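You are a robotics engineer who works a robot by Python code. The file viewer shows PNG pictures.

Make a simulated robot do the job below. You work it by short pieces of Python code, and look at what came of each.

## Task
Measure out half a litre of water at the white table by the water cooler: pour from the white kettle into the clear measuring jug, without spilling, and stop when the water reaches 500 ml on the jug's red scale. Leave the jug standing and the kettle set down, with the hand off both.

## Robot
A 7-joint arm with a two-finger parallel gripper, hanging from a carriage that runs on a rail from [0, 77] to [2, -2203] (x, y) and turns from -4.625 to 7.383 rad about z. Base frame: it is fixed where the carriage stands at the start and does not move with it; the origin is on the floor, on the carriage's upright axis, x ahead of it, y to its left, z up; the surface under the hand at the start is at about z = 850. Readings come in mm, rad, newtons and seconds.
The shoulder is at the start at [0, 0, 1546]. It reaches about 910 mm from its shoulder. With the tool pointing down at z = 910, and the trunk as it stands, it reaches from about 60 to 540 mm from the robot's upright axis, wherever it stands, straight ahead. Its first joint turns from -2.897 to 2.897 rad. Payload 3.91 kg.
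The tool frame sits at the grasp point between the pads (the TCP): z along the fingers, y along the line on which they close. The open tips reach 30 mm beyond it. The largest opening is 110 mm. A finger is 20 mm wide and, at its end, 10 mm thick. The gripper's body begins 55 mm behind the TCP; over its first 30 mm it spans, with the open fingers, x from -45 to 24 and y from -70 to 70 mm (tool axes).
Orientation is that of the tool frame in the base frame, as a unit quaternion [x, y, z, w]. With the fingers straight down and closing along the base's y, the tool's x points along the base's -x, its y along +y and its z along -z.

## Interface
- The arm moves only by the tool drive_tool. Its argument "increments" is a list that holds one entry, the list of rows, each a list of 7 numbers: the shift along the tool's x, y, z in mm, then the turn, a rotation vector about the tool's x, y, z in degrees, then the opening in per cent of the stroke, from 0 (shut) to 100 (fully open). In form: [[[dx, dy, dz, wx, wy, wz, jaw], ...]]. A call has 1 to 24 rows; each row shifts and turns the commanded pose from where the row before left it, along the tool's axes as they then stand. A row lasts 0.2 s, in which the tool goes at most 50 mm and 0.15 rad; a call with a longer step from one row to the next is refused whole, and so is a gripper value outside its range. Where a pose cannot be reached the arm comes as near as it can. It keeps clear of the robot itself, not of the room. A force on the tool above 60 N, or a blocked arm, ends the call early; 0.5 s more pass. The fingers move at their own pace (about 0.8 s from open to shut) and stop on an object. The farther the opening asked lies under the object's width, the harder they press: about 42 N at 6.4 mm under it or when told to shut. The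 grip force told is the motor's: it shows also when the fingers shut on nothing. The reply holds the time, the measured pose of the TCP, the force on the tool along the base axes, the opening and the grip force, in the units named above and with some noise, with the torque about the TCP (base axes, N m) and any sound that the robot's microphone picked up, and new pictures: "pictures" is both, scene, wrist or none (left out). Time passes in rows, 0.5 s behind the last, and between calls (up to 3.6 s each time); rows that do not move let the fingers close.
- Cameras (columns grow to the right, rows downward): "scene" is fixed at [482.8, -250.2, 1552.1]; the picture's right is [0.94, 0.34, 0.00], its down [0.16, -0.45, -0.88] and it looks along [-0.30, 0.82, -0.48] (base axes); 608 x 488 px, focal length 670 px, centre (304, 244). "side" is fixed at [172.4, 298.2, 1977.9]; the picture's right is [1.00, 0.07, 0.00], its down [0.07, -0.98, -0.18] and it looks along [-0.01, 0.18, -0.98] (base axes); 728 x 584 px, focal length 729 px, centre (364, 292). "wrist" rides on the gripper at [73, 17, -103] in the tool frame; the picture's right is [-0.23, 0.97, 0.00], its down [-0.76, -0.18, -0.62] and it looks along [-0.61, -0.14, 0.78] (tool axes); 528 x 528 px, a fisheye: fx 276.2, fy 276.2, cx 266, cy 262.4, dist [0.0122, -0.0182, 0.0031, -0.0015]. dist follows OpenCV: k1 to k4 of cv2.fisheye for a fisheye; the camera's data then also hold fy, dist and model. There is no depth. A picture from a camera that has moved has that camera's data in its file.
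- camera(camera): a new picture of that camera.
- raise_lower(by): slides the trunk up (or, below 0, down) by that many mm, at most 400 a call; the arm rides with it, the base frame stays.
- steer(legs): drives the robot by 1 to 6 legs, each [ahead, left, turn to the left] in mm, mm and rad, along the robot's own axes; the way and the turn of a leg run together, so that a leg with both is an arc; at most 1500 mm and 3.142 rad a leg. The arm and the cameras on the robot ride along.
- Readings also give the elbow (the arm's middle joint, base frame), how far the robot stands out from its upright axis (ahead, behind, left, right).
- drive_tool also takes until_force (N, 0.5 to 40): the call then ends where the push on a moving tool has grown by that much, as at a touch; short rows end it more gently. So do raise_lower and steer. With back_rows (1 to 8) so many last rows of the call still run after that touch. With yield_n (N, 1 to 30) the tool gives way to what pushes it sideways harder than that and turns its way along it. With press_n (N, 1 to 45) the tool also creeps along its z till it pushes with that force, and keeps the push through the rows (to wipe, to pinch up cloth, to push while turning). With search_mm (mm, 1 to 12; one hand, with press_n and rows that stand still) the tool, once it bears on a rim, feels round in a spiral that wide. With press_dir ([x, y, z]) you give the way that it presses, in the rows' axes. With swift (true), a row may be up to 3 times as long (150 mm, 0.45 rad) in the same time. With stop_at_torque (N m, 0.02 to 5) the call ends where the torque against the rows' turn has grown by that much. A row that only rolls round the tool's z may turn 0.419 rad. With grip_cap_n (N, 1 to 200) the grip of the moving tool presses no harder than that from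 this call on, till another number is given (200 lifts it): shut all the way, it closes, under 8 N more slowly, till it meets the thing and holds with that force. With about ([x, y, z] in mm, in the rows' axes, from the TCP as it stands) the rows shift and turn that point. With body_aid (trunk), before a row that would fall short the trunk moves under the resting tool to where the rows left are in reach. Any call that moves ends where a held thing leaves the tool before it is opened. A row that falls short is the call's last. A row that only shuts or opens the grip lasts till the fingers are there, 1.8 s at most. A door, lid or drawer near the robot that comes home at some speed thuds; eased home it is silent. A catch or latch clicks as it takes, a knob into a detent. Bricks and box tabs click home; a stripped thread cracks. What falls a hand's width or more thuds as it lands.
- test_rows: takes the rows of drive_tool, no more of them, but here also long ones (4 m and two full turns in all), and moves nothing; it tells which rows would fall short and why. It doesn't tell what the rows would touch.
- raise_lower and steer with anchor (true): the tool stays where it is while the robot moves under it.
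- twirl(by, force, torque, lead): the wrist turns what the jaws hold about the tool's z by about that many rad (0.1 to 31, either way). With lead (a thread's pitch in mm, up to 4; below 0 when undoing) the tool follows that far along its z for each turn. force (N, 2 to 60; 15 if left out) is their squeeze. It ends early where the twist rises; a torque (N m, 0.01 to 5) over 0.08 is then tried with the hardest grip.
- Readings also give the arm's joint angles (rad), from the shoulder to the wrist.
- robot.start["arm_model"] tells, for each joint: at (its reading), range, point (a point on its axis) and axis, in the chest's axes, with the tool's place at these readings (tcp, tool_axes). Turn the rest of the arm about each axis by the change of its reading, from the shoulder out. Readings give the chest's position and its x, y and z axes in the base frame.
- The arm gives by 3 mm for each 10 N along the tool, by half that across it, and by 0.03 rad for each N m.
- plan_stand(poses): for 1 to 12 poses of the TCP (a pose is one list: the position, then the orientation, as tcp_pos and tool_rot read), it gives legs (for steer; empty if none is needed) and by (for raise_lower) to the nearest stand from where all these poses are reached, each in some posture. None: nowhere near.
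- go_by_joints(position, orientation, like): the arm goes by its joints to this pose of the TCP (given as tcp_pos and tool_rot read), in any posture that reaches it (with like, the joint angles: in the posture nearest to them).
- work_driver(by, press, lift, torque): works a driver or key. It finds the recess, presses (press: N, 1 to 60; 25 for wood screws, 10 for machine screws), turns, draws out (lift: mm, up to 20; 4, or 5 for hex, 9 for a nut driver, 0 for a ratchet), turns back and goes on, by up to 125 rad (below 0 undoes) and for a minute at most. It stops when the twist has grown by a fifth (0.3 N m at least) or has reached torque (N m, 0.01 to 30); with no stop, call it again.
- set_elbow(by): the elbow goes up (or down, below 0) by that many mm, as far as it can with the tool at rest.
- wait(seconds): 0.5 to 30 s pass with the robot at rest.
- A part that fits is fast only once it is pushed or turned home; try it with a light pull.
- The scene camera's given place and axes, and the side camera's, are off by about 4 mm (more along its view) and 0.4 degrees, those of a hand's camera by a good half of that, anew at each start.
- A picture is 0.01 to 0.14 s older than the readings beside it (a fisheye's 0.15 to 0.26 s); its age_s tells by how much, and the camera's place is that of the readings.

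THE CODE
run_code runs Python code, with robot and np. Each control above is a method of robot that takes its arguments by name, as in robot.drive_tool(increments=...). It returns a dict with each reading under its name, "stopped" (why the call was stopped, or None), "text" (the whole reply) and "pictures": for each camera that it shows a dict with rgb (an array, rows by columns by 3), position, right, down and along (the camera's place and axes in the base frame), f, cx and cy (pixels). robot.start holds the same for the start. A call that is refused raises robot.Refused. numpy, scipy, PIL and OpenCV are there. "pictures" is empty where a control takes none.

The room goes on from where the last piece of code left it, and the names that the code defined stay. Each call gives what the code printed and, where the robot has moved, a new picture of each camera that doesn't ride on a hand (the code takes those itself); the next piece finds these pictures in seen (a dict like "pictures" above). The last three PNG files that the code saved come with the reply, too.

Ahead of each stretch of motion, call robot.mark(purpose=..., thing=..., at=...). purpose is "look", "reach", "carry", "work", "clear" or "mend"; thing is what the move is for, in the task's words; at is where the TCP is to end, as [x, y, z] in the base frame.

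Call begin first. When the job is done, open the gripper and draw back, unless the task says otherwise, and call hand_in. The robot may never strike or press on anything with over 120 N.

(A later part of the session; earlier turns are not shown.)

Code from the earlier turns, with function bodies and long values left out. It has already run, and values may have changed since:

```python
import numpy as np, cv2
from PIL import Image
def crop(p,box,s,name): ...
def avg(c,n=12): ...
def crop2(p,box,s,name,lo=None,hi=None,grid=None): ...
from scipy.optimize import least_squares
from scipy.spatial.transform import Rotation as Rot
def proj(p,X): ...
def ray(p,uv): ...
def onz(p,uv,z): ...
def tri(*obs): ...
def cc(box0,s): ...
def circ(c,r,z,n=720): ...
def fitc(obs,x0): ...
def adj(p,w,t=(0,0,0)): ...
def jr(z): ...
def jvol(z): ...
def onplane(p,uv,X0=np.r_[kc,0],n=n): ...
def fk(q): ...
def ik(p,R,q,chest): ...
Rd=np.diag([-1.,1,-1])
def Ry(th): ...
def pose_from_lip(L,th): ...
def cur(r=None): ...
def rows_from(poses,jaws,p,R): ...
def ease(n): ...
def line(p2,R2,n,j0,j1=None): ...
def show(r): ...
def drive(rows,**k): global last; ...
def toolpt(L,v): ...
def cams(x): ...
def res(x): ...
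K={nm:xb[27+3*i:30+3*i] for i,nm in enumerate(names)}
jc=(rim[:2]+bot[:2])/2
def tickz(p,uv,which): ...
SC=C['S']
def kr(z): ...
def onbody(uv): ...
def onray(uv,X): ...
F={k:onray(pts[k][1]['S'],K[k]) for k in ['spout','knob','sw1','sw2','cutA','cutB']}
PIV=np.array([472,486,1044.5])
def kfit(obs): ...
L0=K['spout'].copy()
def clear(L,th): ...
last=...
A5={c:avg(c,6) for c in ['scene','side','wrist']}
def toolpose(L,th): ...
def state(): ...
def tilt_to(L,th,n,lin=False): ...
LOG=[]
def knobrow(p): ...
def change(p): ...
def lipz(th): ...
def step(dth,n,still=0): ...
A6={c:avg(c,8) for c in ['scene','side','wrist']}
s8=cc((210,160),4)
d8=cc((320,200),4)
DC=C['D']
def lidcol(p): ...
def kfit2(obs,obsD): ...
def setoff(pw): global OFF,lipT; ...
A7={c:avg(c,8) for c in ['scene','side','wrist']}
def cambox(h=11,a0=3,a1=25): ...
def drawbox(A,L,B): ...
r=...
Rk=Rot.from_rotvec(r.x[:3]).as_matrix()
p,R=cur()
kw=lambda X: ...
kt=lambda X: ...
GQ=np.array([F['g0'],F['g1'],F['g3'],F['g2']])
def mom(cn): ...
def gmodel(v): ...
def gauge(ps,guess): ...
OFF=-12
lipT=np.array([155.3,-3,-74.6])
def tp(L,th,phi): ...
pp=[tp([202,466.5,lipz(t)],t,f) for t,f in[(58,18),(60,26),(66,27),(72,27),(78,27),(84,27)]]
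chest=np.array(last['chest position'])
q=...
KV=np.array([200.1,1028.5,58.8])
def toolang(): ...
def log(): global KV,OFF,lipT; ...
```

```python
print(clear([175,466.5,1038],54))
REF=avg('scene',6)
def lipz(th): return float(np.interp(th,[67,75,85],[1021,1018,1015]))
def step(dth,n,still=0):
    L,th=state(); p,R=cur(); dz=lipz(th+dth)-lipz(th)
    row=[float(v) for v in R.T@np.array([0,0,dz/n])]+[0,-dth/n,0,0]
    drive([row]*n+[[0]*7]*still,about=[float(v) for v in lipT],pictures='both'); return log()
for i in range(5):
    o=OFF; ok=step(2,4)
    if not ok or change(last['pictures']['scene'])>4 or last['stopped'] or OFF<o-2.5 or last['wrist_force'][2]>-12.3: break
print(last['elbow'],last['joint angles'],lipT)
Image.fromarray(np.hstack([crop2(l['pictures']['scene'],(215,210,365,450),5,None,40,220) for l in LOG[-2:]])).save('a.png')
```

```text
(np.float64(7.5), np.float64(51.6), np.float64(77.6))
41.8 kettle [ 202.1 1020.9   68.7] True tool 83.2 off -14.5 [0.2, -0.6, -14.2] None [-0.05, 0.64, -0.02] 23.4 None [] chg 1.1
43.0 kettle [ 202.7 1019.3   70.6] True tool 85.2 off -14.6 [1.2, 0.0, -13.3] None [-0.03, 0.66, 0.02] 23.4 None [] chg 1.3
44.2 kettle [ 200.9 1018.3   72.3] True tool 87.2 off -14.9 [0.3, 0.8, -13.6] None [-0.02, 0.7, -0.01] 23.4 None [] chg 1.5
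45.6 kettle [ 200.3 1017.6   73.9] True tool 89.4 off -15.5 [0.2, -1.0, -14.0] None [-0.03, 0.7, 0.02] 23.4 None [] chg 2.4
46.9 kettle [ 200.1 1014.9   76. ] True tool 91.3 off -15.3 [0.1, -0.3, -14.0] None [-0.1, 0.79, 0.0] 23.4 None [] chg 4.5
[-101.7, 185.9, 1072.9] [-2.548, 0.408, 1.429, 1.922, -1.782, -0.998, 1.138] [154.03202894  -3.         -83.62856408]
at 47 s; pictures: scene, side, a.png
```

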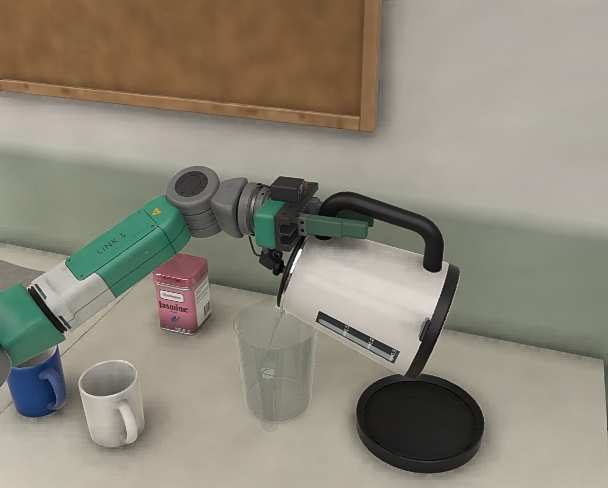

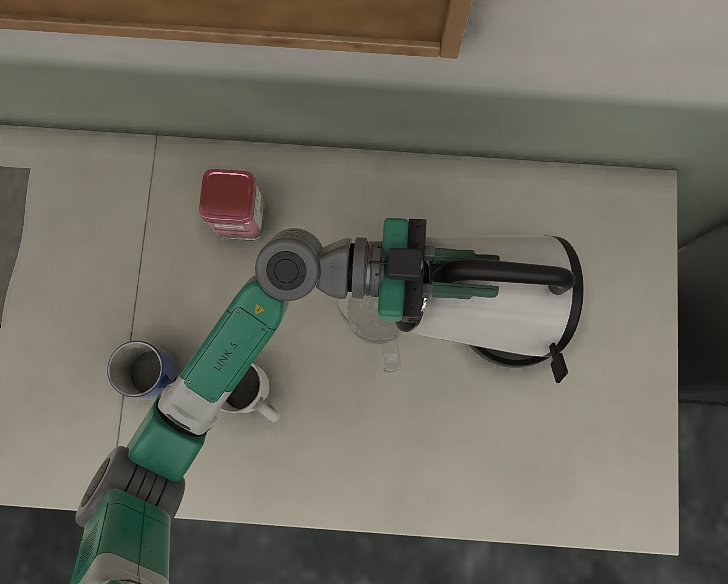

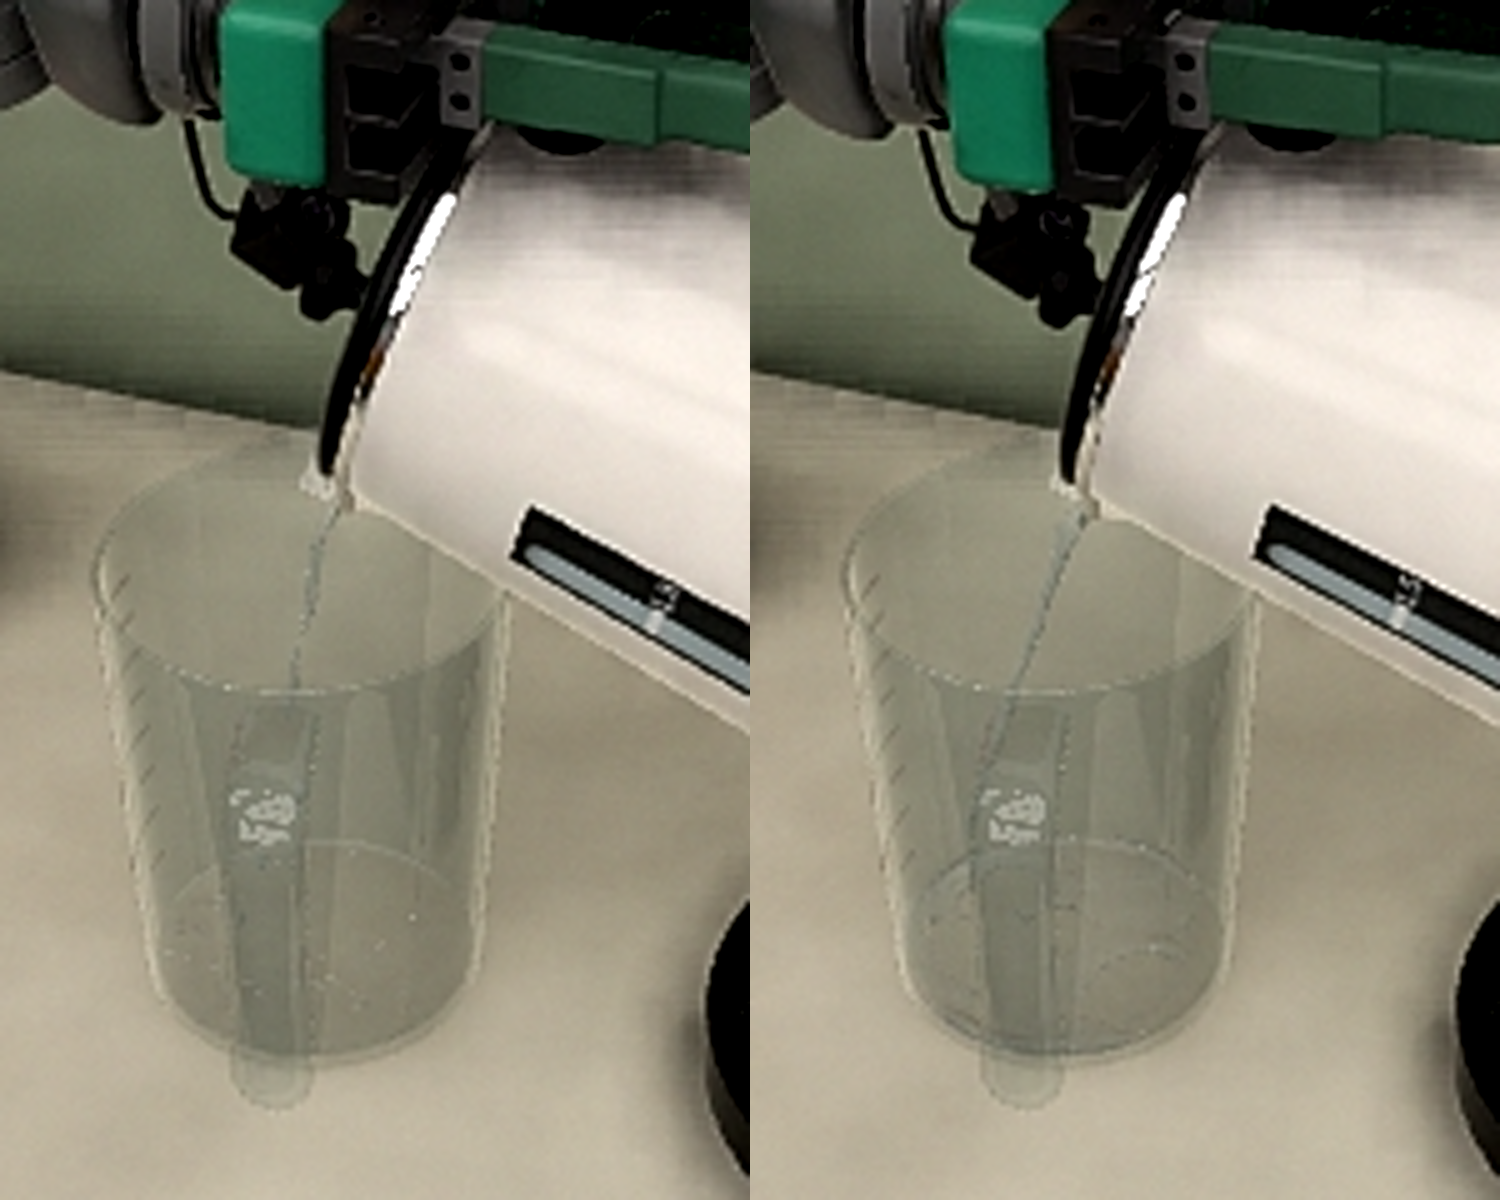

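```python
W0=-13.72
def step(dth,n,still=0,dx=0,dz=0):
    p,R=cur()
    row=[float(v) for v in R.T@np.array([dx/n,0,dz/n])]+[0,-dth/n,0,0]
    drive([row]*n+[[0]*7]*still,about=[float(v) for v in lipT],pictures='both'); return log()
Pn=robot.camera(camera='scene')['pictures']['scene']
for i in range(3):
    o=OFF; ok=step(1.5,4,dx=1.5,still=3 if i==2 else 0)
    if not ok or last['stopped'] or OFF<o-2.5 or last['wrist_force'][2]>-10.8: break
def jugpic(p,s=7): return crop2(p,(226,295,326,435),s,None,80,190)
Image.fromarray(np.hstack([jugpic(p,5) for p in [Pn]+[l['pictures']['scene'] for l in LOG[-2:]]])).save('a.png')
```

```text
51.7 kettle [ 202.6 1016.    77.4] True tool 92.9 off -15.5 [-0.4, -1.0, -13.2] None [-0.04, 0.75, 0.0] 23.4 None [] chg 14.1
52.9 kettle [ 203.6 1016.9   79. ] True tool 94.5 off -15.5 [0.0, 0.0, -12.8] None [-0.06, 0.81, 0.02] 23.4 None [] chg 20.0
54.4 kettle [ 205.7 1016.5   80.2] True tool 95.8 off -15.6 [1.1, 0.5, -12.7] [0.27, 0.42, -12.22] [-0.07, 0.77, -0.03] 23.4 None [] chg 20.4
at 54 s; pictures: scene, side, a.png
```

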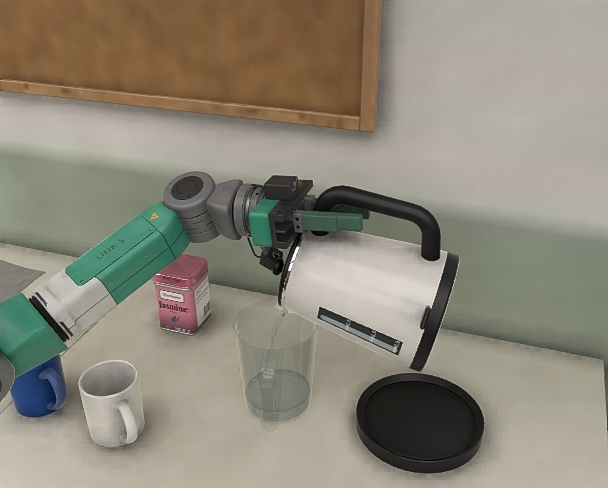

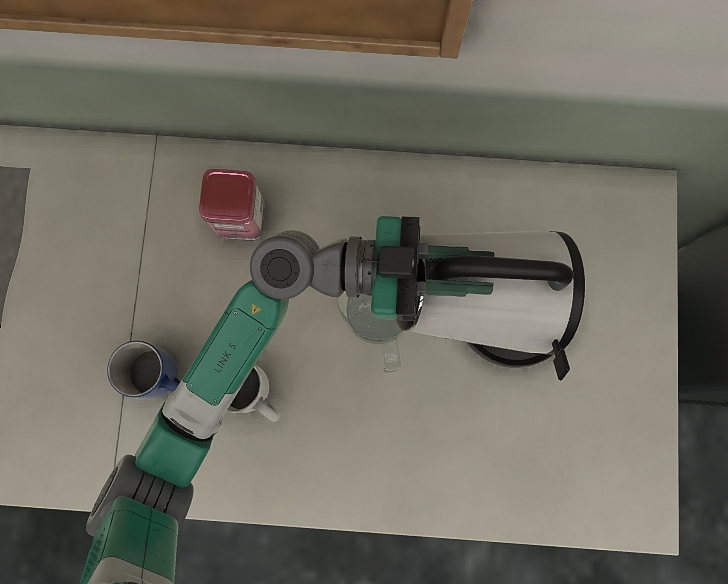

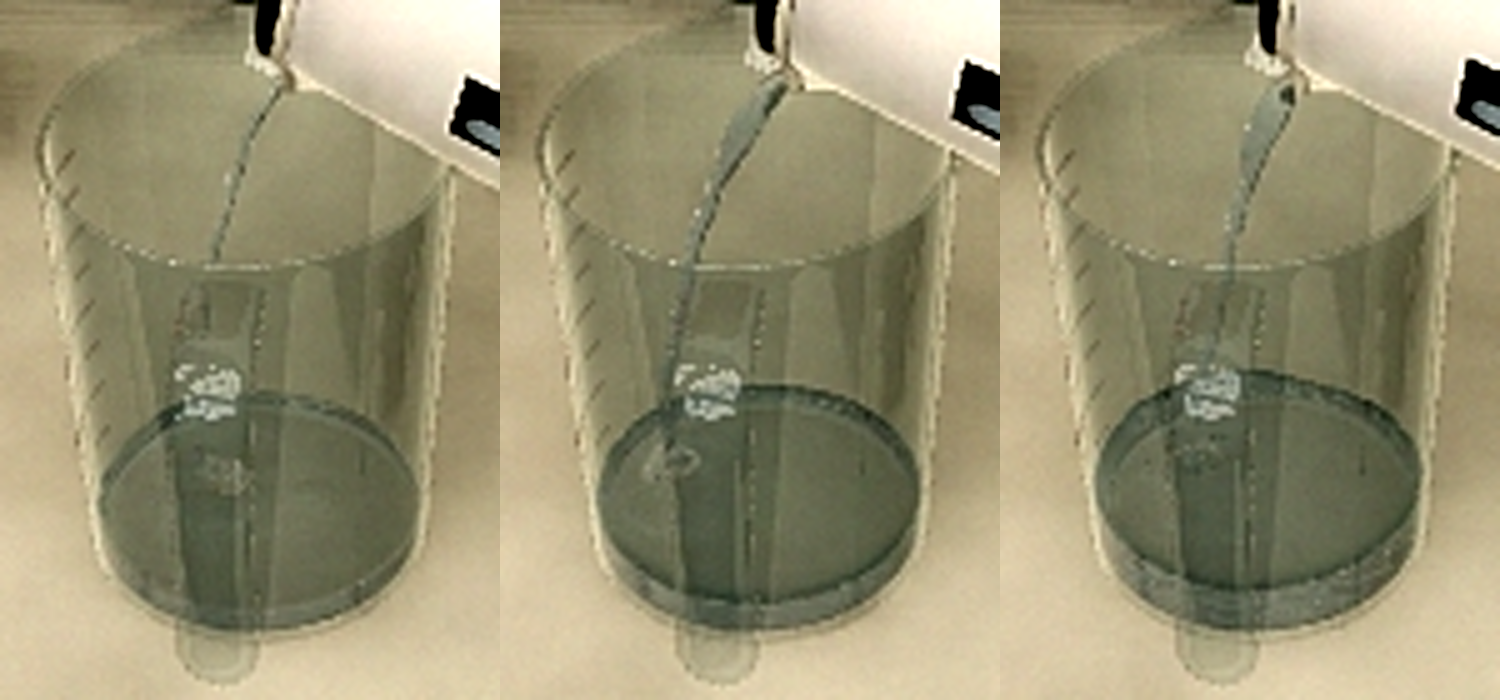

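```python
from scipy.ndimage import map_coordinates
zs=np.arange(856,945,.25)
def arcs(angs): 
    a=np.radians(angs); return np.array([proj(SC,np.c_[jc[0]+jr(z)*np.cos(a),jc[1]+jr(z)*np.sin(a),np.full(len(a),z)]) for z in zs])
FAR=arcs(np.r_[55:112:2,145:165:2]); NEAR=arcs(np.r_[-125:-105:2,-72:-15:2])
def level(p,full=False):
    a=(p['f32'] if 'f32' in p else p['rgb'].astype(np.float32))[...,:2].sum(2)/(REF['f32'][...,:2].sum(2)+1)
    out=[]
    for U,sg in((FAR,1),(NEAR,-1)):
        g=sg*(map_coordinates(a,[U[...,1]-.7,U[...,0]],order=1)-map_coordinates(a,[U[...,1]+.7,U[...,0]],order=1)).mean(1)
        if sg<0: g[:14]=0
        out.append((float(zs[g.argmax()]),round(float(jvol(zs[g.argmax()]))),round(float(g.max()),2)))
    return out
for l in LOG[-4:]: print(l['time_s'],level(l['pictures']['scene']))
Pn=robot.camera(camera='scene')['pictures']['scene']; lv=level(Pn); print(lv)
def overlay(p,zl,s=8):
    a=jugpic(p,s).copy()
    for z,col in zl:
        u=(proj(SC,circ(jc,jr(z),z,60))-[226,295]+.5)*s
        for v in u: cv2.circle(a,(int(v[0]),int(v[1])),1,col,-1)
    return a
Image.fromarray(overlay(Pn,[(lv[0][0],(255,255,0)),(917.5,(255,0,0))])).save('a.png')
p,R=cur()
print(robot.test_rows(increments=[rows_from([toolpose([206,466.5,1016],t) for t in (85,90,95,100)],[0]*4,p,R)])['text'],last['elbow'],last['joint angles'])
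```

```text
46.9 [(858.25, 28, 0.02), (859.75, 39, 0.01)]
51.7 [(863.25, 65, 0.09), (864.75, 76, 0.04)]
52.9 [(865.25, 80, 0.14), (865.5, 82, 0.1)]
54.4 [(868.5, 105, 0.08), (871.75, 129, 0.09)]
[(877.0, 170, 0.16), (878.25, 180, 0.1)]
every row is in reach [-89.6, 179.2, 1067.3] [-2.562, 0.361, 1.403, 1.904, -1.845, -1.025, 1.201]
at 59 s; pictures: scene, side, a.png
```

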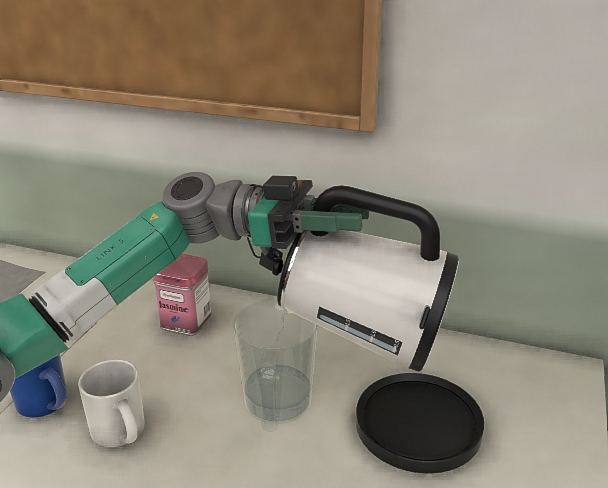

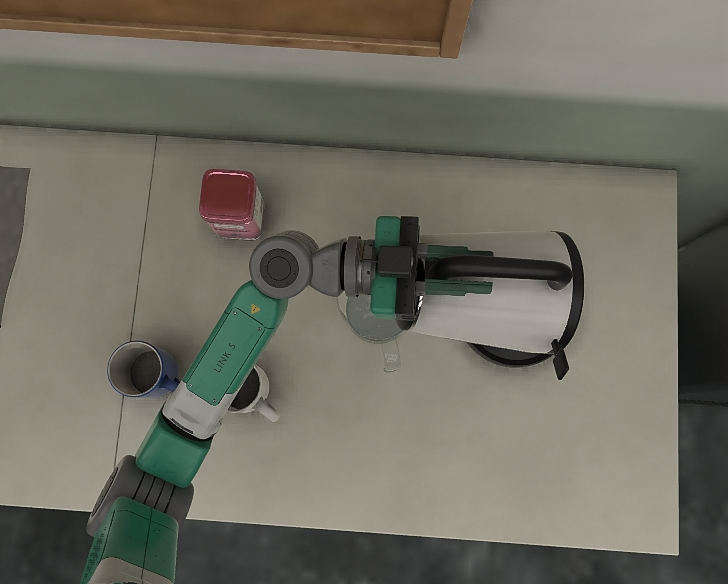

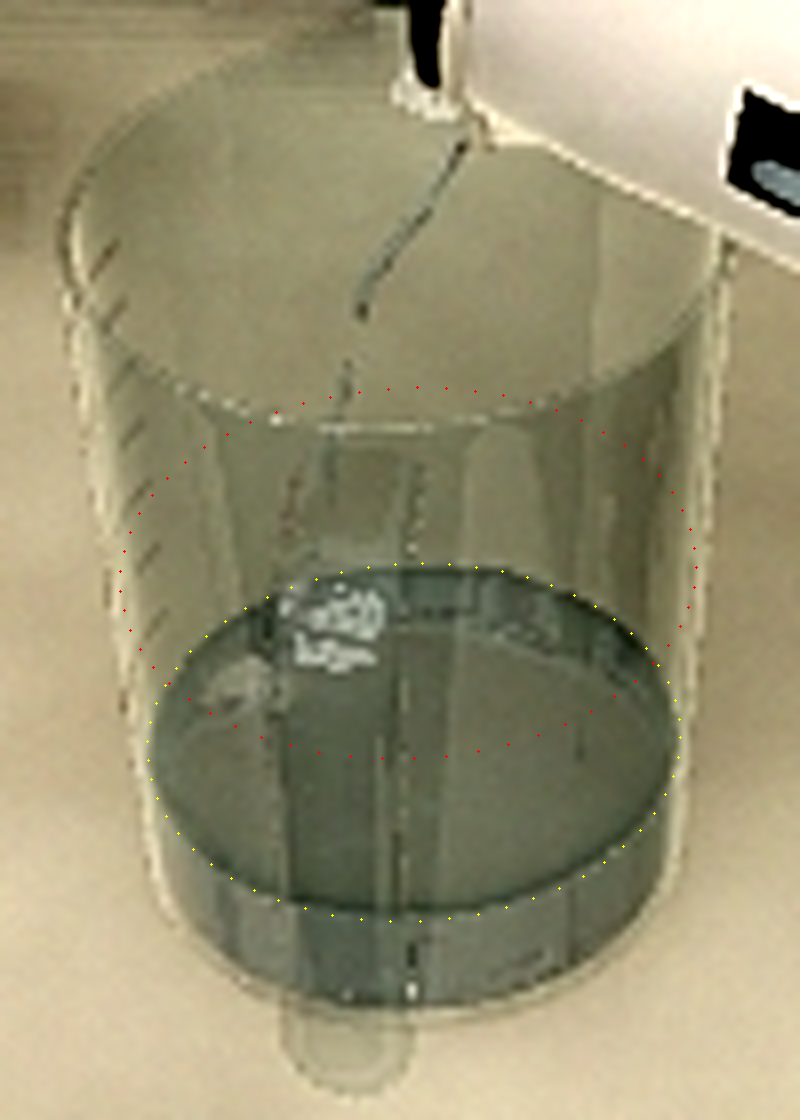

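```python
def vol(p):
    lv=level(p); return (lv[0][1]+lv[1][1])/2,lv
for i in range(10):
    o=OFF; ok=step(1.5,3,dx=float(np.clip((206-KV[0])*.4,-1,1)),dz=float(np.clip((1016-KV[1])*.4,-1,1)))
    v,lv=vol(last['pictures']['scene']); print('   ',v,lv,last['elbow'])
    if not ok or last['stopped'] or OFF<o-2.5 or max(lv[0][1],lv[1][1])>365 or last['wrist_force'][2]>-9.0: break
Image.fromarray(overlay(last['pictures']['scene'],[(lv[0][0],(255,255,0)),(917.5,(255,0,0))])).save('a.png')
```

```text
63.5 kettle [ 205.1 1015.7   81.6] True tool 97.3 off -15.7 [-0.8, 0.4, -12.4] None [-0.05, 0.79, 0.02] 23.4 None [] chg 20.6
    202.0 [(881.0, 201, 0.12), (881.25, 203, 0.11)] [-84.6, 170.5, 1061.5]
64.6 kettle [ 205.2 1017.1   83. ] True tool 98.9 off -15.9 [0.1, -1.0, -12.3] None [-0.06, 0.81, 0.0] 23.4 None [] chg 20.6
    208.0 [(881.5, 205, 0.17), (882.25, 211, 0.1)] [-81.4, 170.2, 1062.1]
65.7 kettle [ 206.5 1015.9   84.4] True tool 100.5 off -16.1 [-1.1, -0.4, -11.5] None [-0.08, 0.83, -0.03] 23.4 None [] chg 20.9
    227.0 [(883.25, 219, 0.12), (885.25, 235, 0.12)] [-79.4, 164.5, 1056.8]
66.8 kettle [ 205.5 1015.9   85.8] True tool 101.9 off -16.1 [-0.8, -0.4, -11.4] None [-0.05, 0.86, -0.03] 23.4 None [] chg 20.2
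    255.0 [(887.25, 251, 0.15), (888.25, 259, 0.11)] [-76.9, 158.9, 1058.2]
67.7 kettle [ 207.2 1016.4   87.2] True tool 103.3 off -16.1 [-0.6, 0.4, -11.3] None [-0.05, 0.85, 0.0] 23.4 None [] chg 20.7
    278.0 [(890.5, 277, 0.18), (890.75, 279, 0.11)] [-73.2, 157.9, 1054.4]
68.8 kettle [ 205.7 1014.6   88.6] True tool 105.0 off -16.4 [0.2, 0.3, -9.9] None [-0.03, 0.8, -0.02] 23.4 None [] chg 20.1
    312.0 [(895.0, 314, 0.16), (894.5, 310, 0.11)] [-68.6, 152.8, 1054.1]
70.7 kettle [ 204.8 1016.6   90. ] True tool 106.5 off -16.5 [0.7, 0.6, -11.0] None [-0.01, 0.83, 0.0] 23.4 None [] chg 20.6
    364.5 [(900.0, 355, 0.16), (902.25, 374, 0.14)] [-69.4, 152.2, 1054.7]
at 71 s; pictures: scene, side, a.png
```

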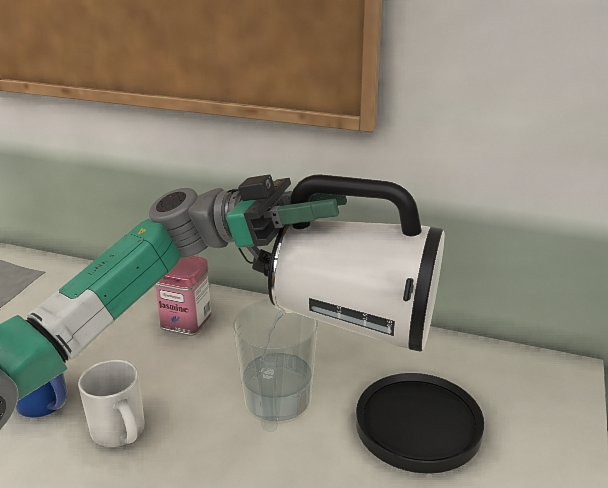

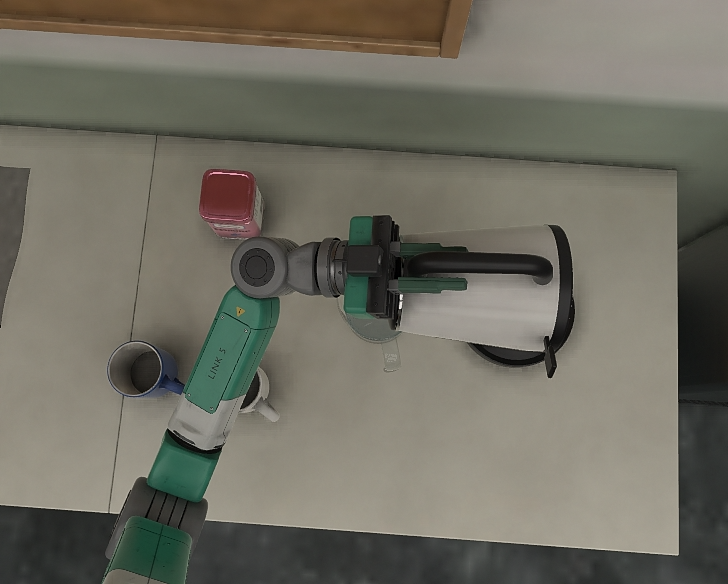

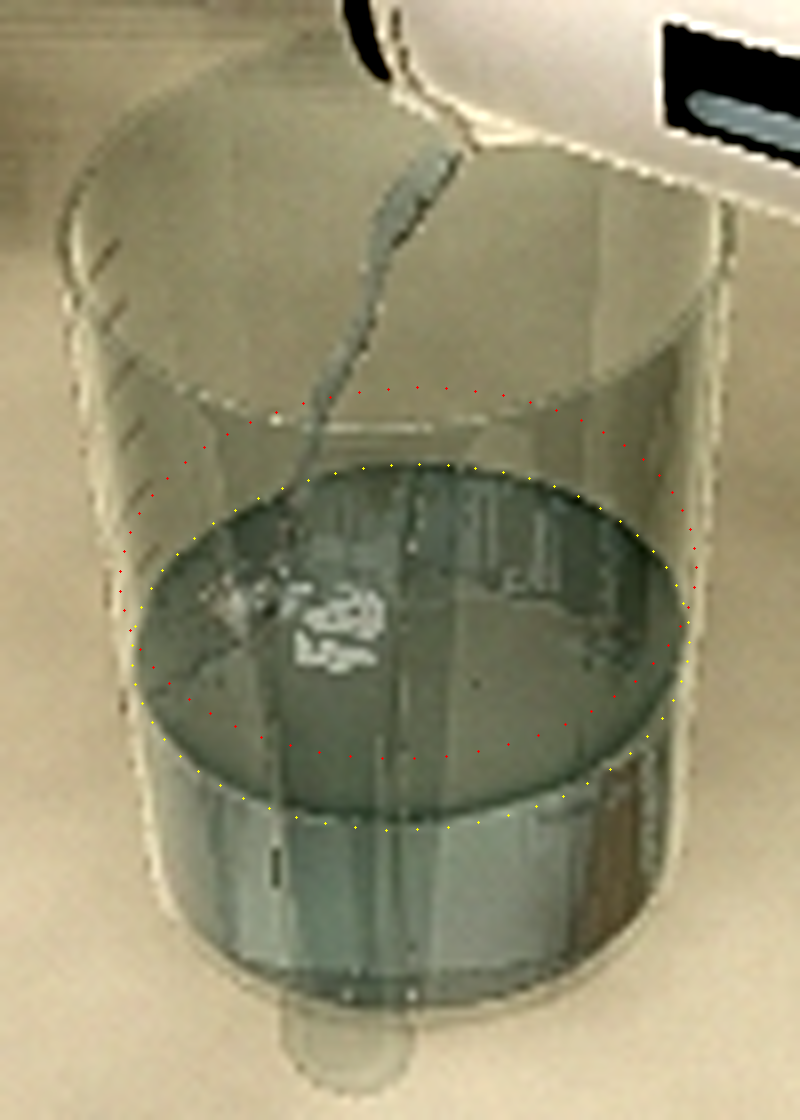

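```python
v,lv=vol(robot.camera(camera='scene')['pictures']['scene']); print(v,lv)
H=[]; rate=10; done=False
for i in range(16):
    if v+0.7*rate>=499: done=True; break
    rem=503-v
    if rem>3.3*rate+25: ok=step(1.2,2)
    elif rem>2.6*rate: ok=step(0.6,1)
    else:
        drive([[0]*7],pictures='both'); ok=log()
    v,lv=vol(last['pictures']['scene']); H.append((last['time_s'],v))
    if len(H)>=3: rate=max(3,np.polyfit(*np.array(H[-4:]).T,1)[0])
    print('   ',v,lv,round(rate,1))
    if not ok or last['stopped'] or abs(lv[0][1]-lv[1][1])>45: done=True; break
if done:
    drive([[0,0,0,0,a,0,0] for a in (2,3,3,2.5,1.5)]+[[0]*7]*8,about=[float(x) for x in lipT],pictures='both'); log()
    v,lv=vol(last['pictures']['scene']); print(v,lv)
Image.fromarray(np.hstack([overlay(last['pictures']['scene'],[(917.5,(255,0,0))]),jugpic(last['pictures']['scene'],8)])).save('a.png')
```

```text
399.0 [(905.25, 399, 0.12), (905.25, 399, 0.13)]
75.3 kettle [ 204.9 1016.8   91. ] True tool 107.6 off -16.5 [-0.4, 0.1, -8.8] None [-0.06, 0.81, 0.0] 23.4 None [] chg 20.3
    406.5 [(905.25, 399, 0.11), (907.0, 414, 0.12)] 10
76.3 kettle [ 204.8 1015.9   92.5] True tool 109.1 off -16.6 [0.3, -0.9, -8.7] None [-0.04, 0.85, 0.0] 23.4 None [] chg 19.1
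    405.5 [(905.0, 397, 0.12), (907.0, 414, 0.12)] 10
77.2 kettle [ 204.  1016.    93.3] True tool 109.8 off -16.5 [-0.6, -0.1, -8.4] None [-0.07, 0.85, 0.02] 23.4 None [] chg 19.3
    420.0 [(907.0, 414, 0.18), (908.5, 426, 0.14)] 7.0
78.2 kettle [ 204.  1017.    94.7] True tool 111.3 off -16.6 [0.0, 0.3, -9.8] None [-0.05, 0.82, -0.01] 23.4 None [] chg 18.8
    434.0 [(908.75, 429, 0.18), (910.0, 439, 0.13)] 10.1
79.1 kettle [ 204.8 1015.8   95.7] True tool 112.4 off -16.7 [0.5, 0.2, -9.8] None [-0.04, 0.81, 0.01] 23.4 None [] chg 19.0
    447.5 [(910.25, 441, 0.18), (911.75, 454, 0.13)] 14.9
79.8 kettle [ 204.7 1016.6   96.4] True tool 113.1 off -16.7 [0.0, 1.3, -9.3] None [-0.01, 0.78, -0.01] 23.4 None [] chg 18.7
    458.5 [(911.5, 452, 0.18), (913.0, 465, 0.16)] 14.8
80.5 kettle [ 203.9 1015.7   97. ] True tool 113.8 off -16.9 [0.8, -0.1, -8.9] None [-0.03, 0.83, -0.02] 23.4 None [] chg 18.7
    473.5 [(913.5, 469, 0.19), (914.5, 478, 0.15)] 17.0
80.8 kettle [ 204.1 1015.9   97. ] True tool 113.7 off -16.7 [-0.4, 0.5, -9.0] [-0.14, -0.16, -9.18] [0.0, 0.83, 0.02] 23.4 None [] chg 18.9
    473.5 [(913.5, 469, 0.18), (914.5, 478, 0.14)] 16.4
81.2 kettle [ 204.1 1015.9   97. ] True tool 113.7 off -16.6 [-0.1, 0.2, -9.5] [-0.1, 0.1, -9.34] [-0.04, 0.81, 0.01] 23.4 None [] chg 18.8
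    478.0 [(914.25, 476, 0.17), (914.75, 480, 0.16)] 13.8
81.6 kettle [ 204.1 1015.9   97. ] True tool 113.7 off -16.7 [0.4, -0.2, -8.9] [-0.45, 0.43, -8.6] [-0.03, 0.79, 0.02] 23.4 None [] chg 18.4
    481.5 [(914.5, 478, 0.18), (915.25, 485, 0.15)] 7.8
82.4 kettle [ 204.6 1016.9   97.5] True tool 114.2 off -16.8 [-0.3, 0.4, -9.3] None [0.0, 0.82, 0.0] 23.4 None [] chg 18.8
    484.5 [(915.0, 482, 0.18), (915.5, 487, 0.14)] 6.7
83.1 kettle [ 203.7 1016.2   98. ] True tool 114.9 off -16.9 [-0.1, 0.0, -8.8] None [-0.02, 0.79, 0.03] 23.4 None [] chg 18.7
    491.0 [(915.5, 487, 0.19), (916.5, 495, 0.15)] 6.4
83.4 kettle [ 204.1 1016.3   98.1] True tool 114.9 off -16.9 [-0.2, -0.4, -9.5] [0.04, 0.07, -8.72] [-0.04, 0.81, 0.02] 23.4 None [] chg 17.9
    488.5 [(915.0, 482, 0.17), (916.5, 495, 0.15)] 4.8
84.1 kettle [ 203.7 1016.5   98.7] True tool 115.5 off -16.8 [-0.8, -0.1, -9.0] None [-0.03, 0.82, 0.0] 23.4 None [] chg 18.2
    495.5 [(916.25, 493, 0.14), (916.75, 498, 0.14)] 6.0
86.8 kettle [ 204.  1016.4   87.2] True tool 103.8 off -16.6 [0.4, 0.0, -9.6] [-0.02, -0.11, -8.83] [-0.05, 0.65, 0.0] 23.4 None [] chg 20.5
501.0 [(916.75, 498, 0.23), (917.5, 504, 0.16)]
at 87 s; pictures: scene, side, a.png
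```

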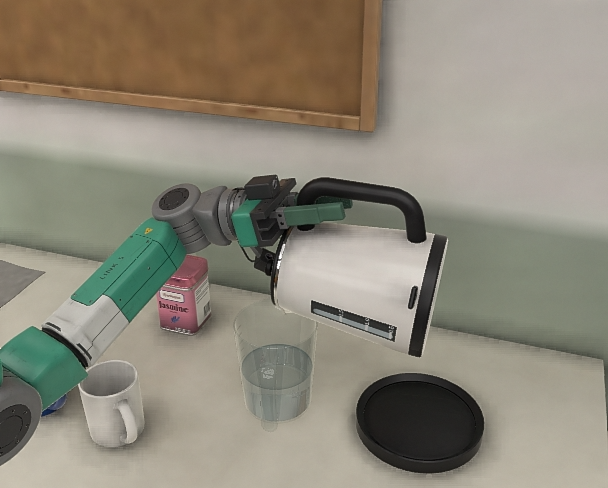

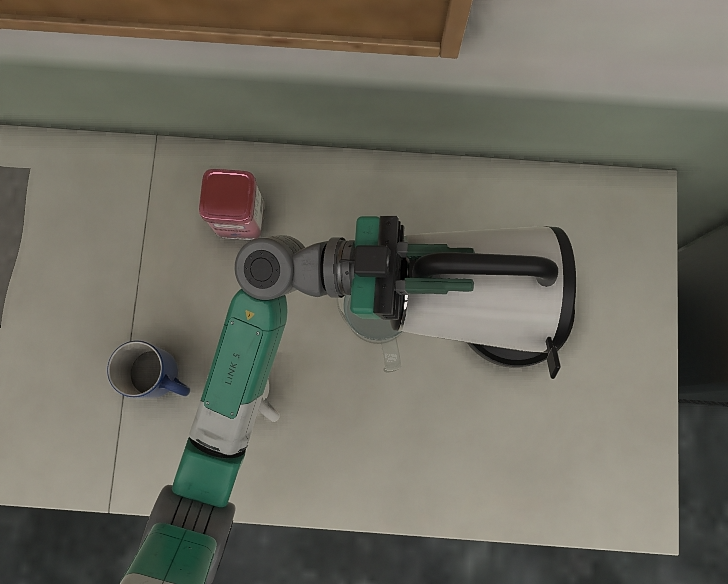

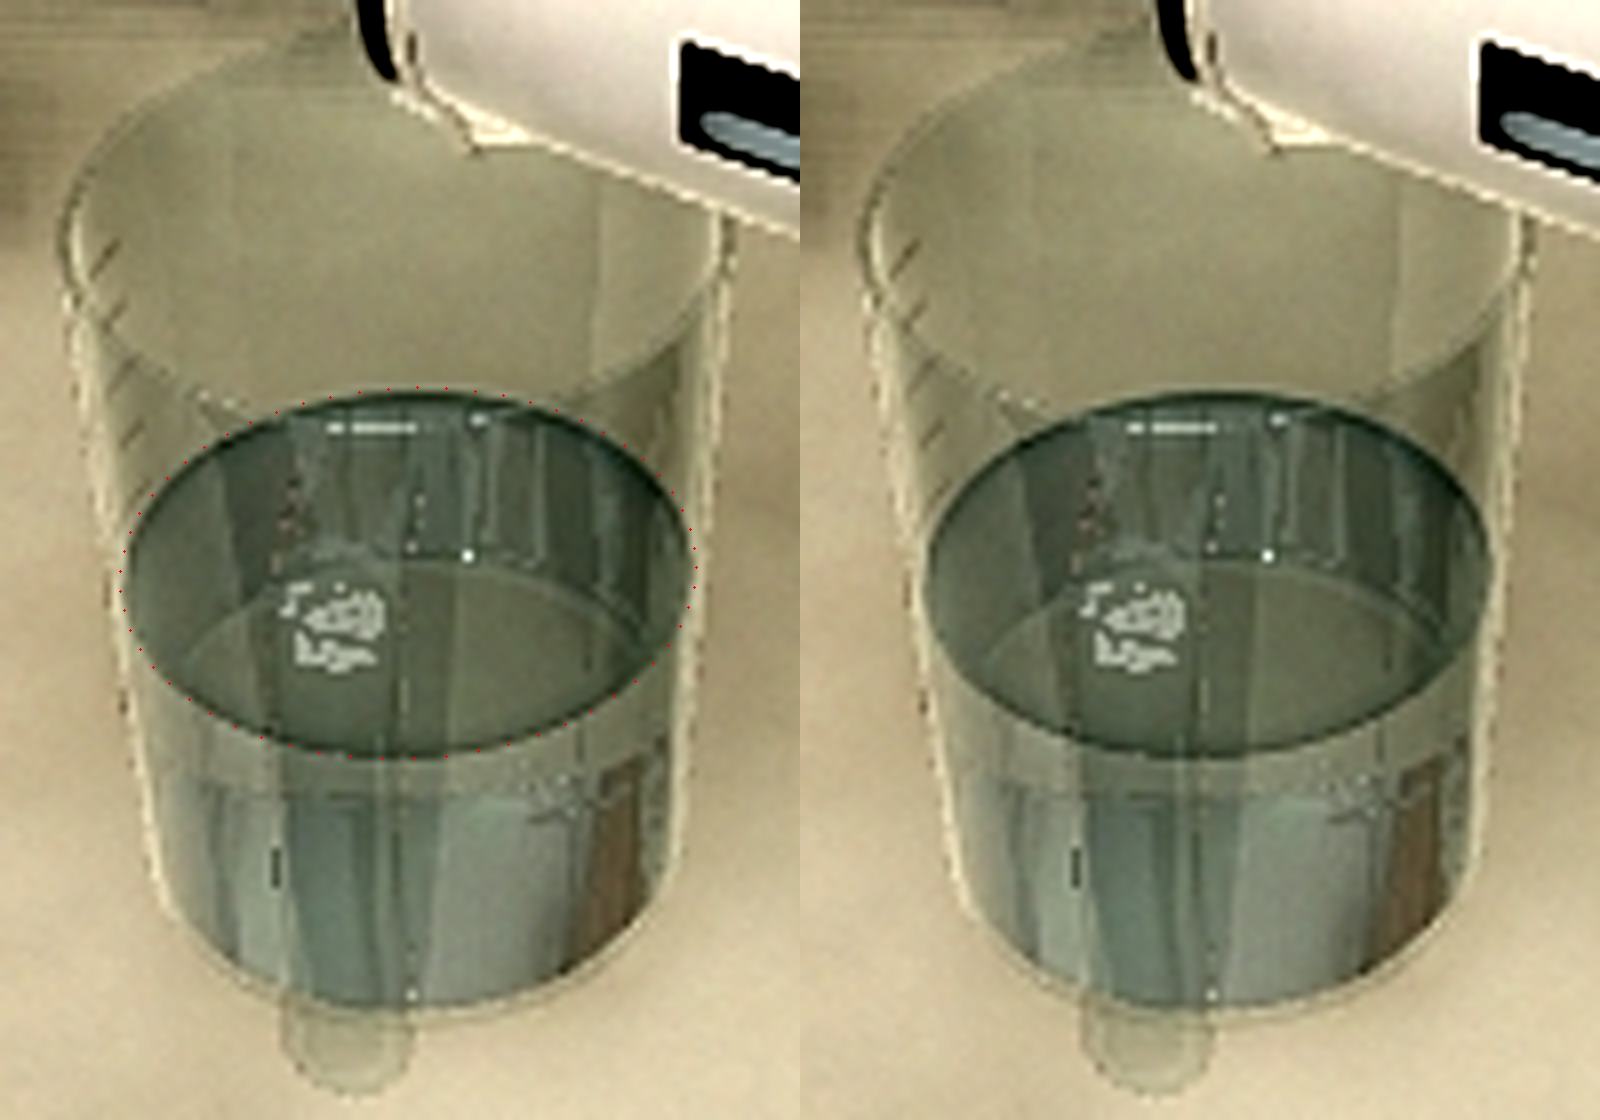

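```python
print(last['text'])
print([ (l['time_s'],l['elbow']) for l in LOG[-16::3]])
A8={c:avg(c,8) for c in ['scene','side','wrist']}; print(vol(A8['scene']))
Image.fromarray(np.hstack([crop2(p,(228,315,268,395),14,None,80,190) for p in (REF,A8['scene'])])).save('a.png')
print('mugs',fitc([(SC,[np.array(u) for u in [(79,379),(108,360),(138,376),(108,398)]]),(DC,[np.array(u) for u in [(206,385),(234,357),(262,385),(234,413)]])],[-30,330,940,40])[0])
L,th=state(); print(L,th,OFF,lipT)
back=[]
for s in ease(18):
    t=th+(35-th)*s
    back.append((np.array([np.interp(t,[35,50,65,87],[255,225,209,L[0]]),np.interp(t,[35,65,87],[475,467,L[1]]),np.interp(t,[35,50,65,87],[1078,1052,1032,L[2]])]),t))
q=np.array(last['joint angles']); chest=np.array(last['chest position'])
for Lb,t in back:
    q,e=ik(*toolpose(Lb,t),q,chest); print(Lb.round(),round(t),[float(c) for c in clear(Lb,t)],q.round(2),(fk(q)[2][3]+chest).round())
print(robot.test_rows(increments=[rows_from([toolpose(*a) for a in back],[0]*18,*cur())])['text'])
```

```text
time_s: 86.8
tcp_pos: [249.8, 469.4, 1185.5]
tool_rot: [-0.002, 0.617, 0.001, 0.787]
wrist_force: [0.4, 0.0, -9.6]
mean force: [-0.02, -0.11, -8.83]
torque: [-0.05, 0.65, 0.0]
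width: 23.4
finger_force: 41.8
joint angles: [-2.445, 0.159, 1.105, 1.873, -1.855, -1.227, 1.258]
elbow: [-31.7, 148.2, 1049.0]
joints allow a turn about the tool's z of: [1.745, -4.887]
trunk travel left (down, up): [-319.0, 261.0]
robot x, y, heading: [-0.9, 75.0, 0.002]
stands out: [313.0, 100.0, 451.0, 100.0]
chest position: [-0.7, 74.0, 1396.3]
chest axes: [[1.0, 0.0022, -0.0003], [-0.0022, 1.0, -0.0004], [0.0003, 0.0004, 1.0]]
[(70.7, [-69.4, 152.2, 1054.7]), (77.2, [-43.2, 142.2, 1050.6]), (79.8, [-29.5, 137.5, 1044.1]), (81.2, [-30.0, 133.5, 1044.6]), (83.1, [-24.1, 134.1, 1044.4]), (86.8, [-31.7, 148.2, 1049.0])]
(501.0, [(916.75, 498, 0.23), (917.5, 504, 0.16)])
mugs [-14.8 334.  944.1  39.7]
[ 204.   465.9 1016.4] 87.2 -16.604330669495127 [153.29989913  -3.         -84.80329691]
[ 204.  466. 1017.] 87 [36.3, 133.6, 159.6] [-2.45  0.16  1.11  1.88 -1.85 -1.23  1.25] [ -35.  146. 1048.]
[ 204.  466. 1018.] 85 [36.3, 130.1, 156.1] [-2.44  0.17  1.11  1.88 -1.82 -1.22  1.24] [ -37.  148. 1048.]
[ 205.  466. 1019.] 83 [36.3, 124.5, 150.5] [-2.43  0.18  1.12  1.89 -1.79 -1.2   1.21] [ -40.  153. 1050.]
[ 205.  466. 1021.] 81 [36.4, 117.3, 143.3] [-2.41  0.21  1.13  1.91 -1.75 -1.18  1.17] [ -45.  159. 1052.]
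[ 206.  466. 1023.] 77 [36.3, 108.8, 134.8] [-2.39  0.24  1.15  1.92 -1.69 -1.16  1.12] [ -50.  167. 1055.]
[ 207.  467. 1026.] 74 [36.3, 99.3, 125.3] [-2.36  0.28  1.16  1.93 -1.63 -1.14  1.06] [ -56.  177. 1059.]
[ 208.  467. 1029.] 70 [36.1, 89.2, 115.2] [-2.33  0.32  1.18  1.94 -1.57 -1.12  1.  ] [ -62.  190. 1064.]
[ 209.  467. 1032.] 65 [35.7, 78.9, 104.9] [-2.29  0.37  1.19  1.95 -1.5  -1.1   0.93] [ -67.  203. 1070.]
[ 213.  468. 1037.] 61 [39.0, 71.3, 97.3] [-2.23  0.43  1.19  1.95 -1.43 -1.08  0.84] [ -71.  222. 1078.]
[ 218.  469. 1043.] 57 [42.6, 64.4, 90.4] [-2.17  0.48  1.19  1.94 -1.36 -1.08  0.75] [ -72.  241. 1088.]
[ 222.  470. 1049.] 53 [46.0, 58.3, 84.3] [-2.11  0.54  1.19  1.93 -1.3  -1.08  0.67] [ -71.  259. 1098.]
[ 228.  471. 1055.] 49 [50.4, 53.6, 79.6] [-2.05  0.59  1.19  1.91 -1.25 -1.09  0.6 ] [ -67.  277. 1109.]
[ 235.  472. 1061.] 45 [56.6, 50.8, 76.8] [-1.99  0.65  1.19  1.88 -1.2  -1.1   0.53] [ -61.  294. 1121.]
[ 242.  473. 1067.] 42 [61.8, 48.9, 74.9] [-1.94  0.69  1.19  1.86 -1.17 -1.12  0.47] [ -53.  308. 1131.]
[ 247.  474. 1071.] 39 [66.1, 47.5, 73.5] [-1.89  0.73  1.19  1.84 -1.14 -1.13  0.43] [ -46.  319. 1140.]
[ 251.  475. 1075.] 37 [69.2, 46.8, 72.8] [-1.86  0.75  1.18  1.82 -1.13 -1.14  0.4 ] [ -40.  327. 1147.]
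[ 254.  475. 1077.] 35 [71.1, 46.4, 72.4] [-1.84  0.77  1.18  1.8  -1.12 -1.15  0.38] [ -36.  332. 1151.]
[ 255.  475. 1078.] 35 [71.8, 46.3, 72.3] [-1.84  0.78  1.18  1.8  -1.12 -1.16  0.38] [ -35.  333. 1153.]
every row is in reach
at 88 s; pictures: scene, side, a.png
```

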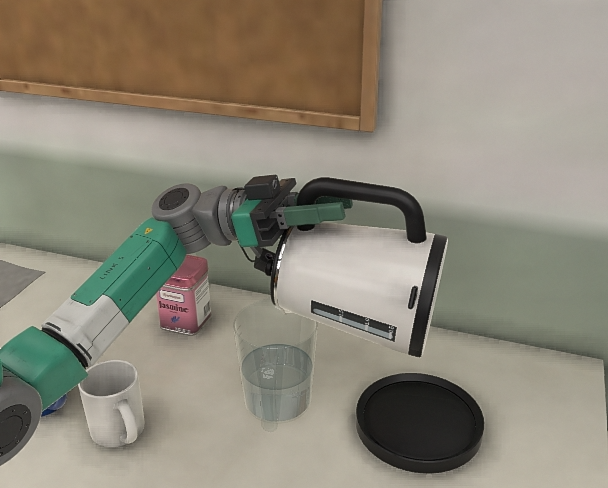

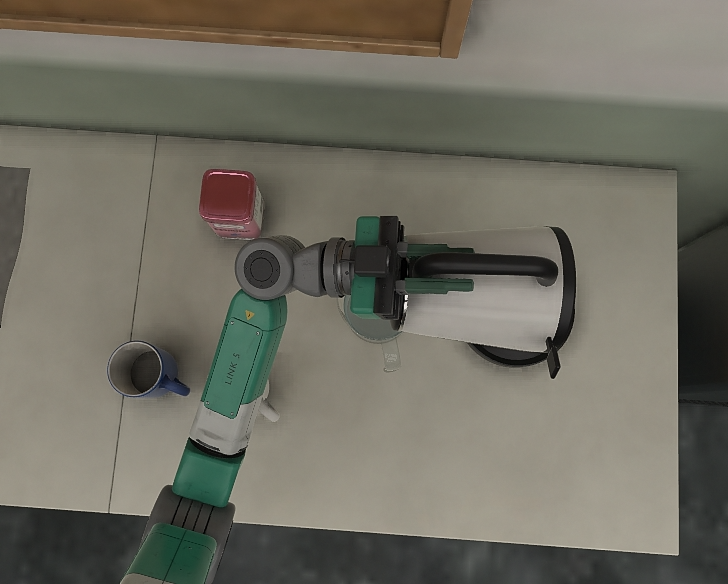

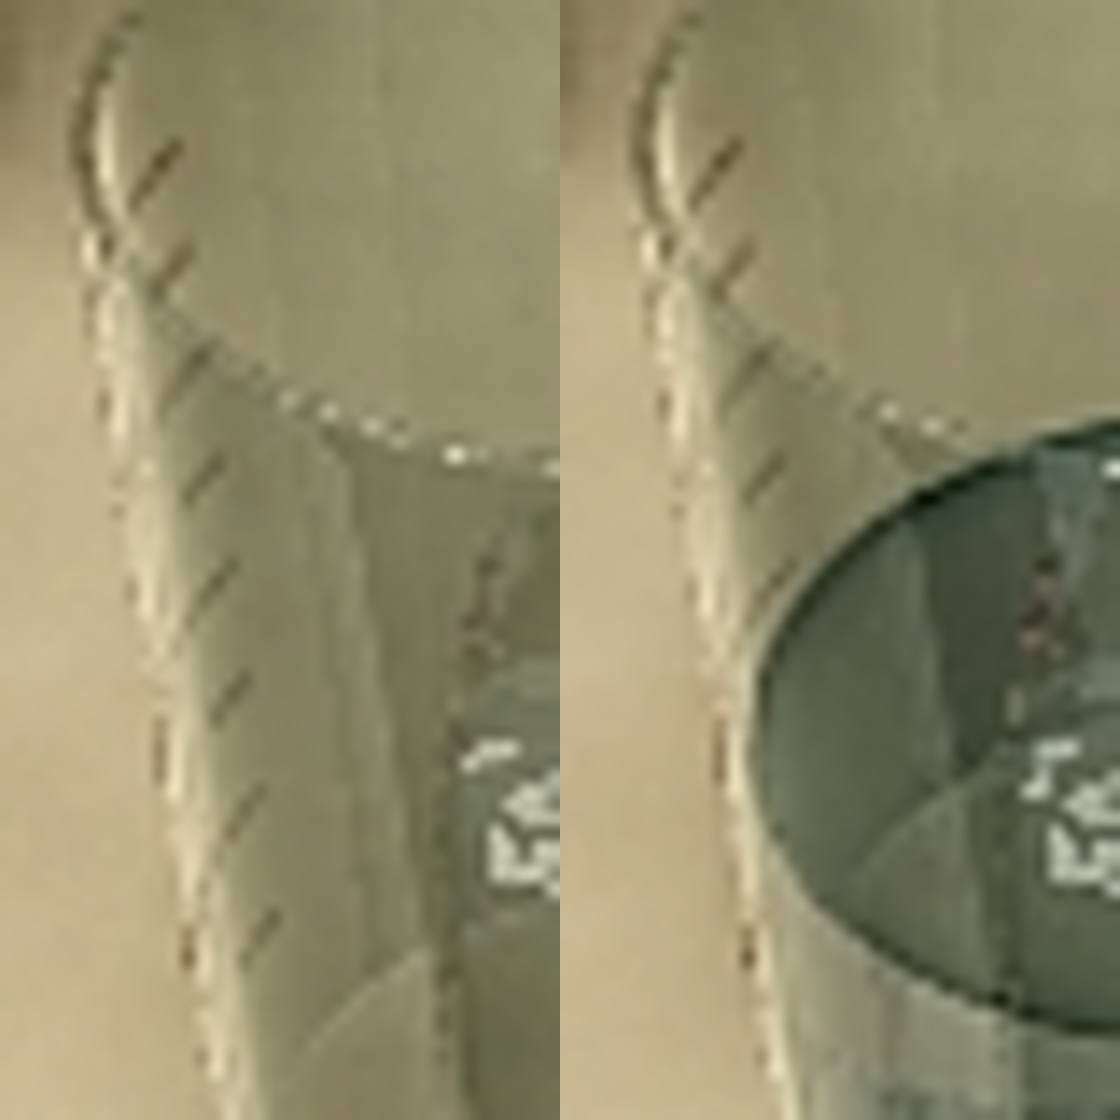

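```python
L,th=state(); back=[]
for s in ease(24):
    t=th+(8-th)*s
    back.append((np.array([np.interp(t,[8,35,50,65,87],[303,255,225,209,L[0]]),np.interp(t,[8,35,65,87],[483,475,467,L[1]]),np.interp(t,[8,22,35,50,65,87],[1100,1093,1078,1052,1032,L[2]])]),t))
print([[float(c) for c in clear(*b)] for b in back[12::2]])
robot.mark(purpose='carry',thing='white kettle',at=[472,486,1013])
show(drive(rows_from([toolpose(*a) for a in back],[0]*24,*cur())))
A9={c:avg(c,6) for c in ['scene','side','wrist']}; L9=last; print(state(),toolang(),lidcol(A9['wrist']))
crop2(A9['scene'],(330,190,570,488),4,'a.png',0,230)
crop2(A9['wrist'],(0,0,528,400),1.5,'c.png',0,200)
crop2(A9['side'],(440,220,680,410),4,'b.png',0,200)
```

```text
[[60.1, 49.5, 75.5], [73.6, 44.8, 70.8], [80.6, 40.4, 66.4], [83.7, 36.5, 62.5], [84.7, 34.5, 60.5], [84.8, 34.2, 60.2]]
{'time_s': 93.4, 'tcp_pos': [477.7, 484.9, 1086.5], 'tool_rot': [0.002, 0.977, 0.001, 0.213], 'wrist_force': [0.2, 0.3, -8.1], 'torque': [-0.04, -0.3, -0.02], 'width': 23.5, 'finger_force': 42.7, 'joint angles': [-1.468, 1.047, 1.244, 1.405, -1.079, -1.342, 0.218], 'elbow': [63.2, 382.5, 1232.5], 'stopped': None}
(array([ 303. ,  482.5, 1099.8]), np.float64(7.99)) 24.597847191341067 452.9
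at 95 s; pictures: scene, side, a.png, c.png, b.png
```

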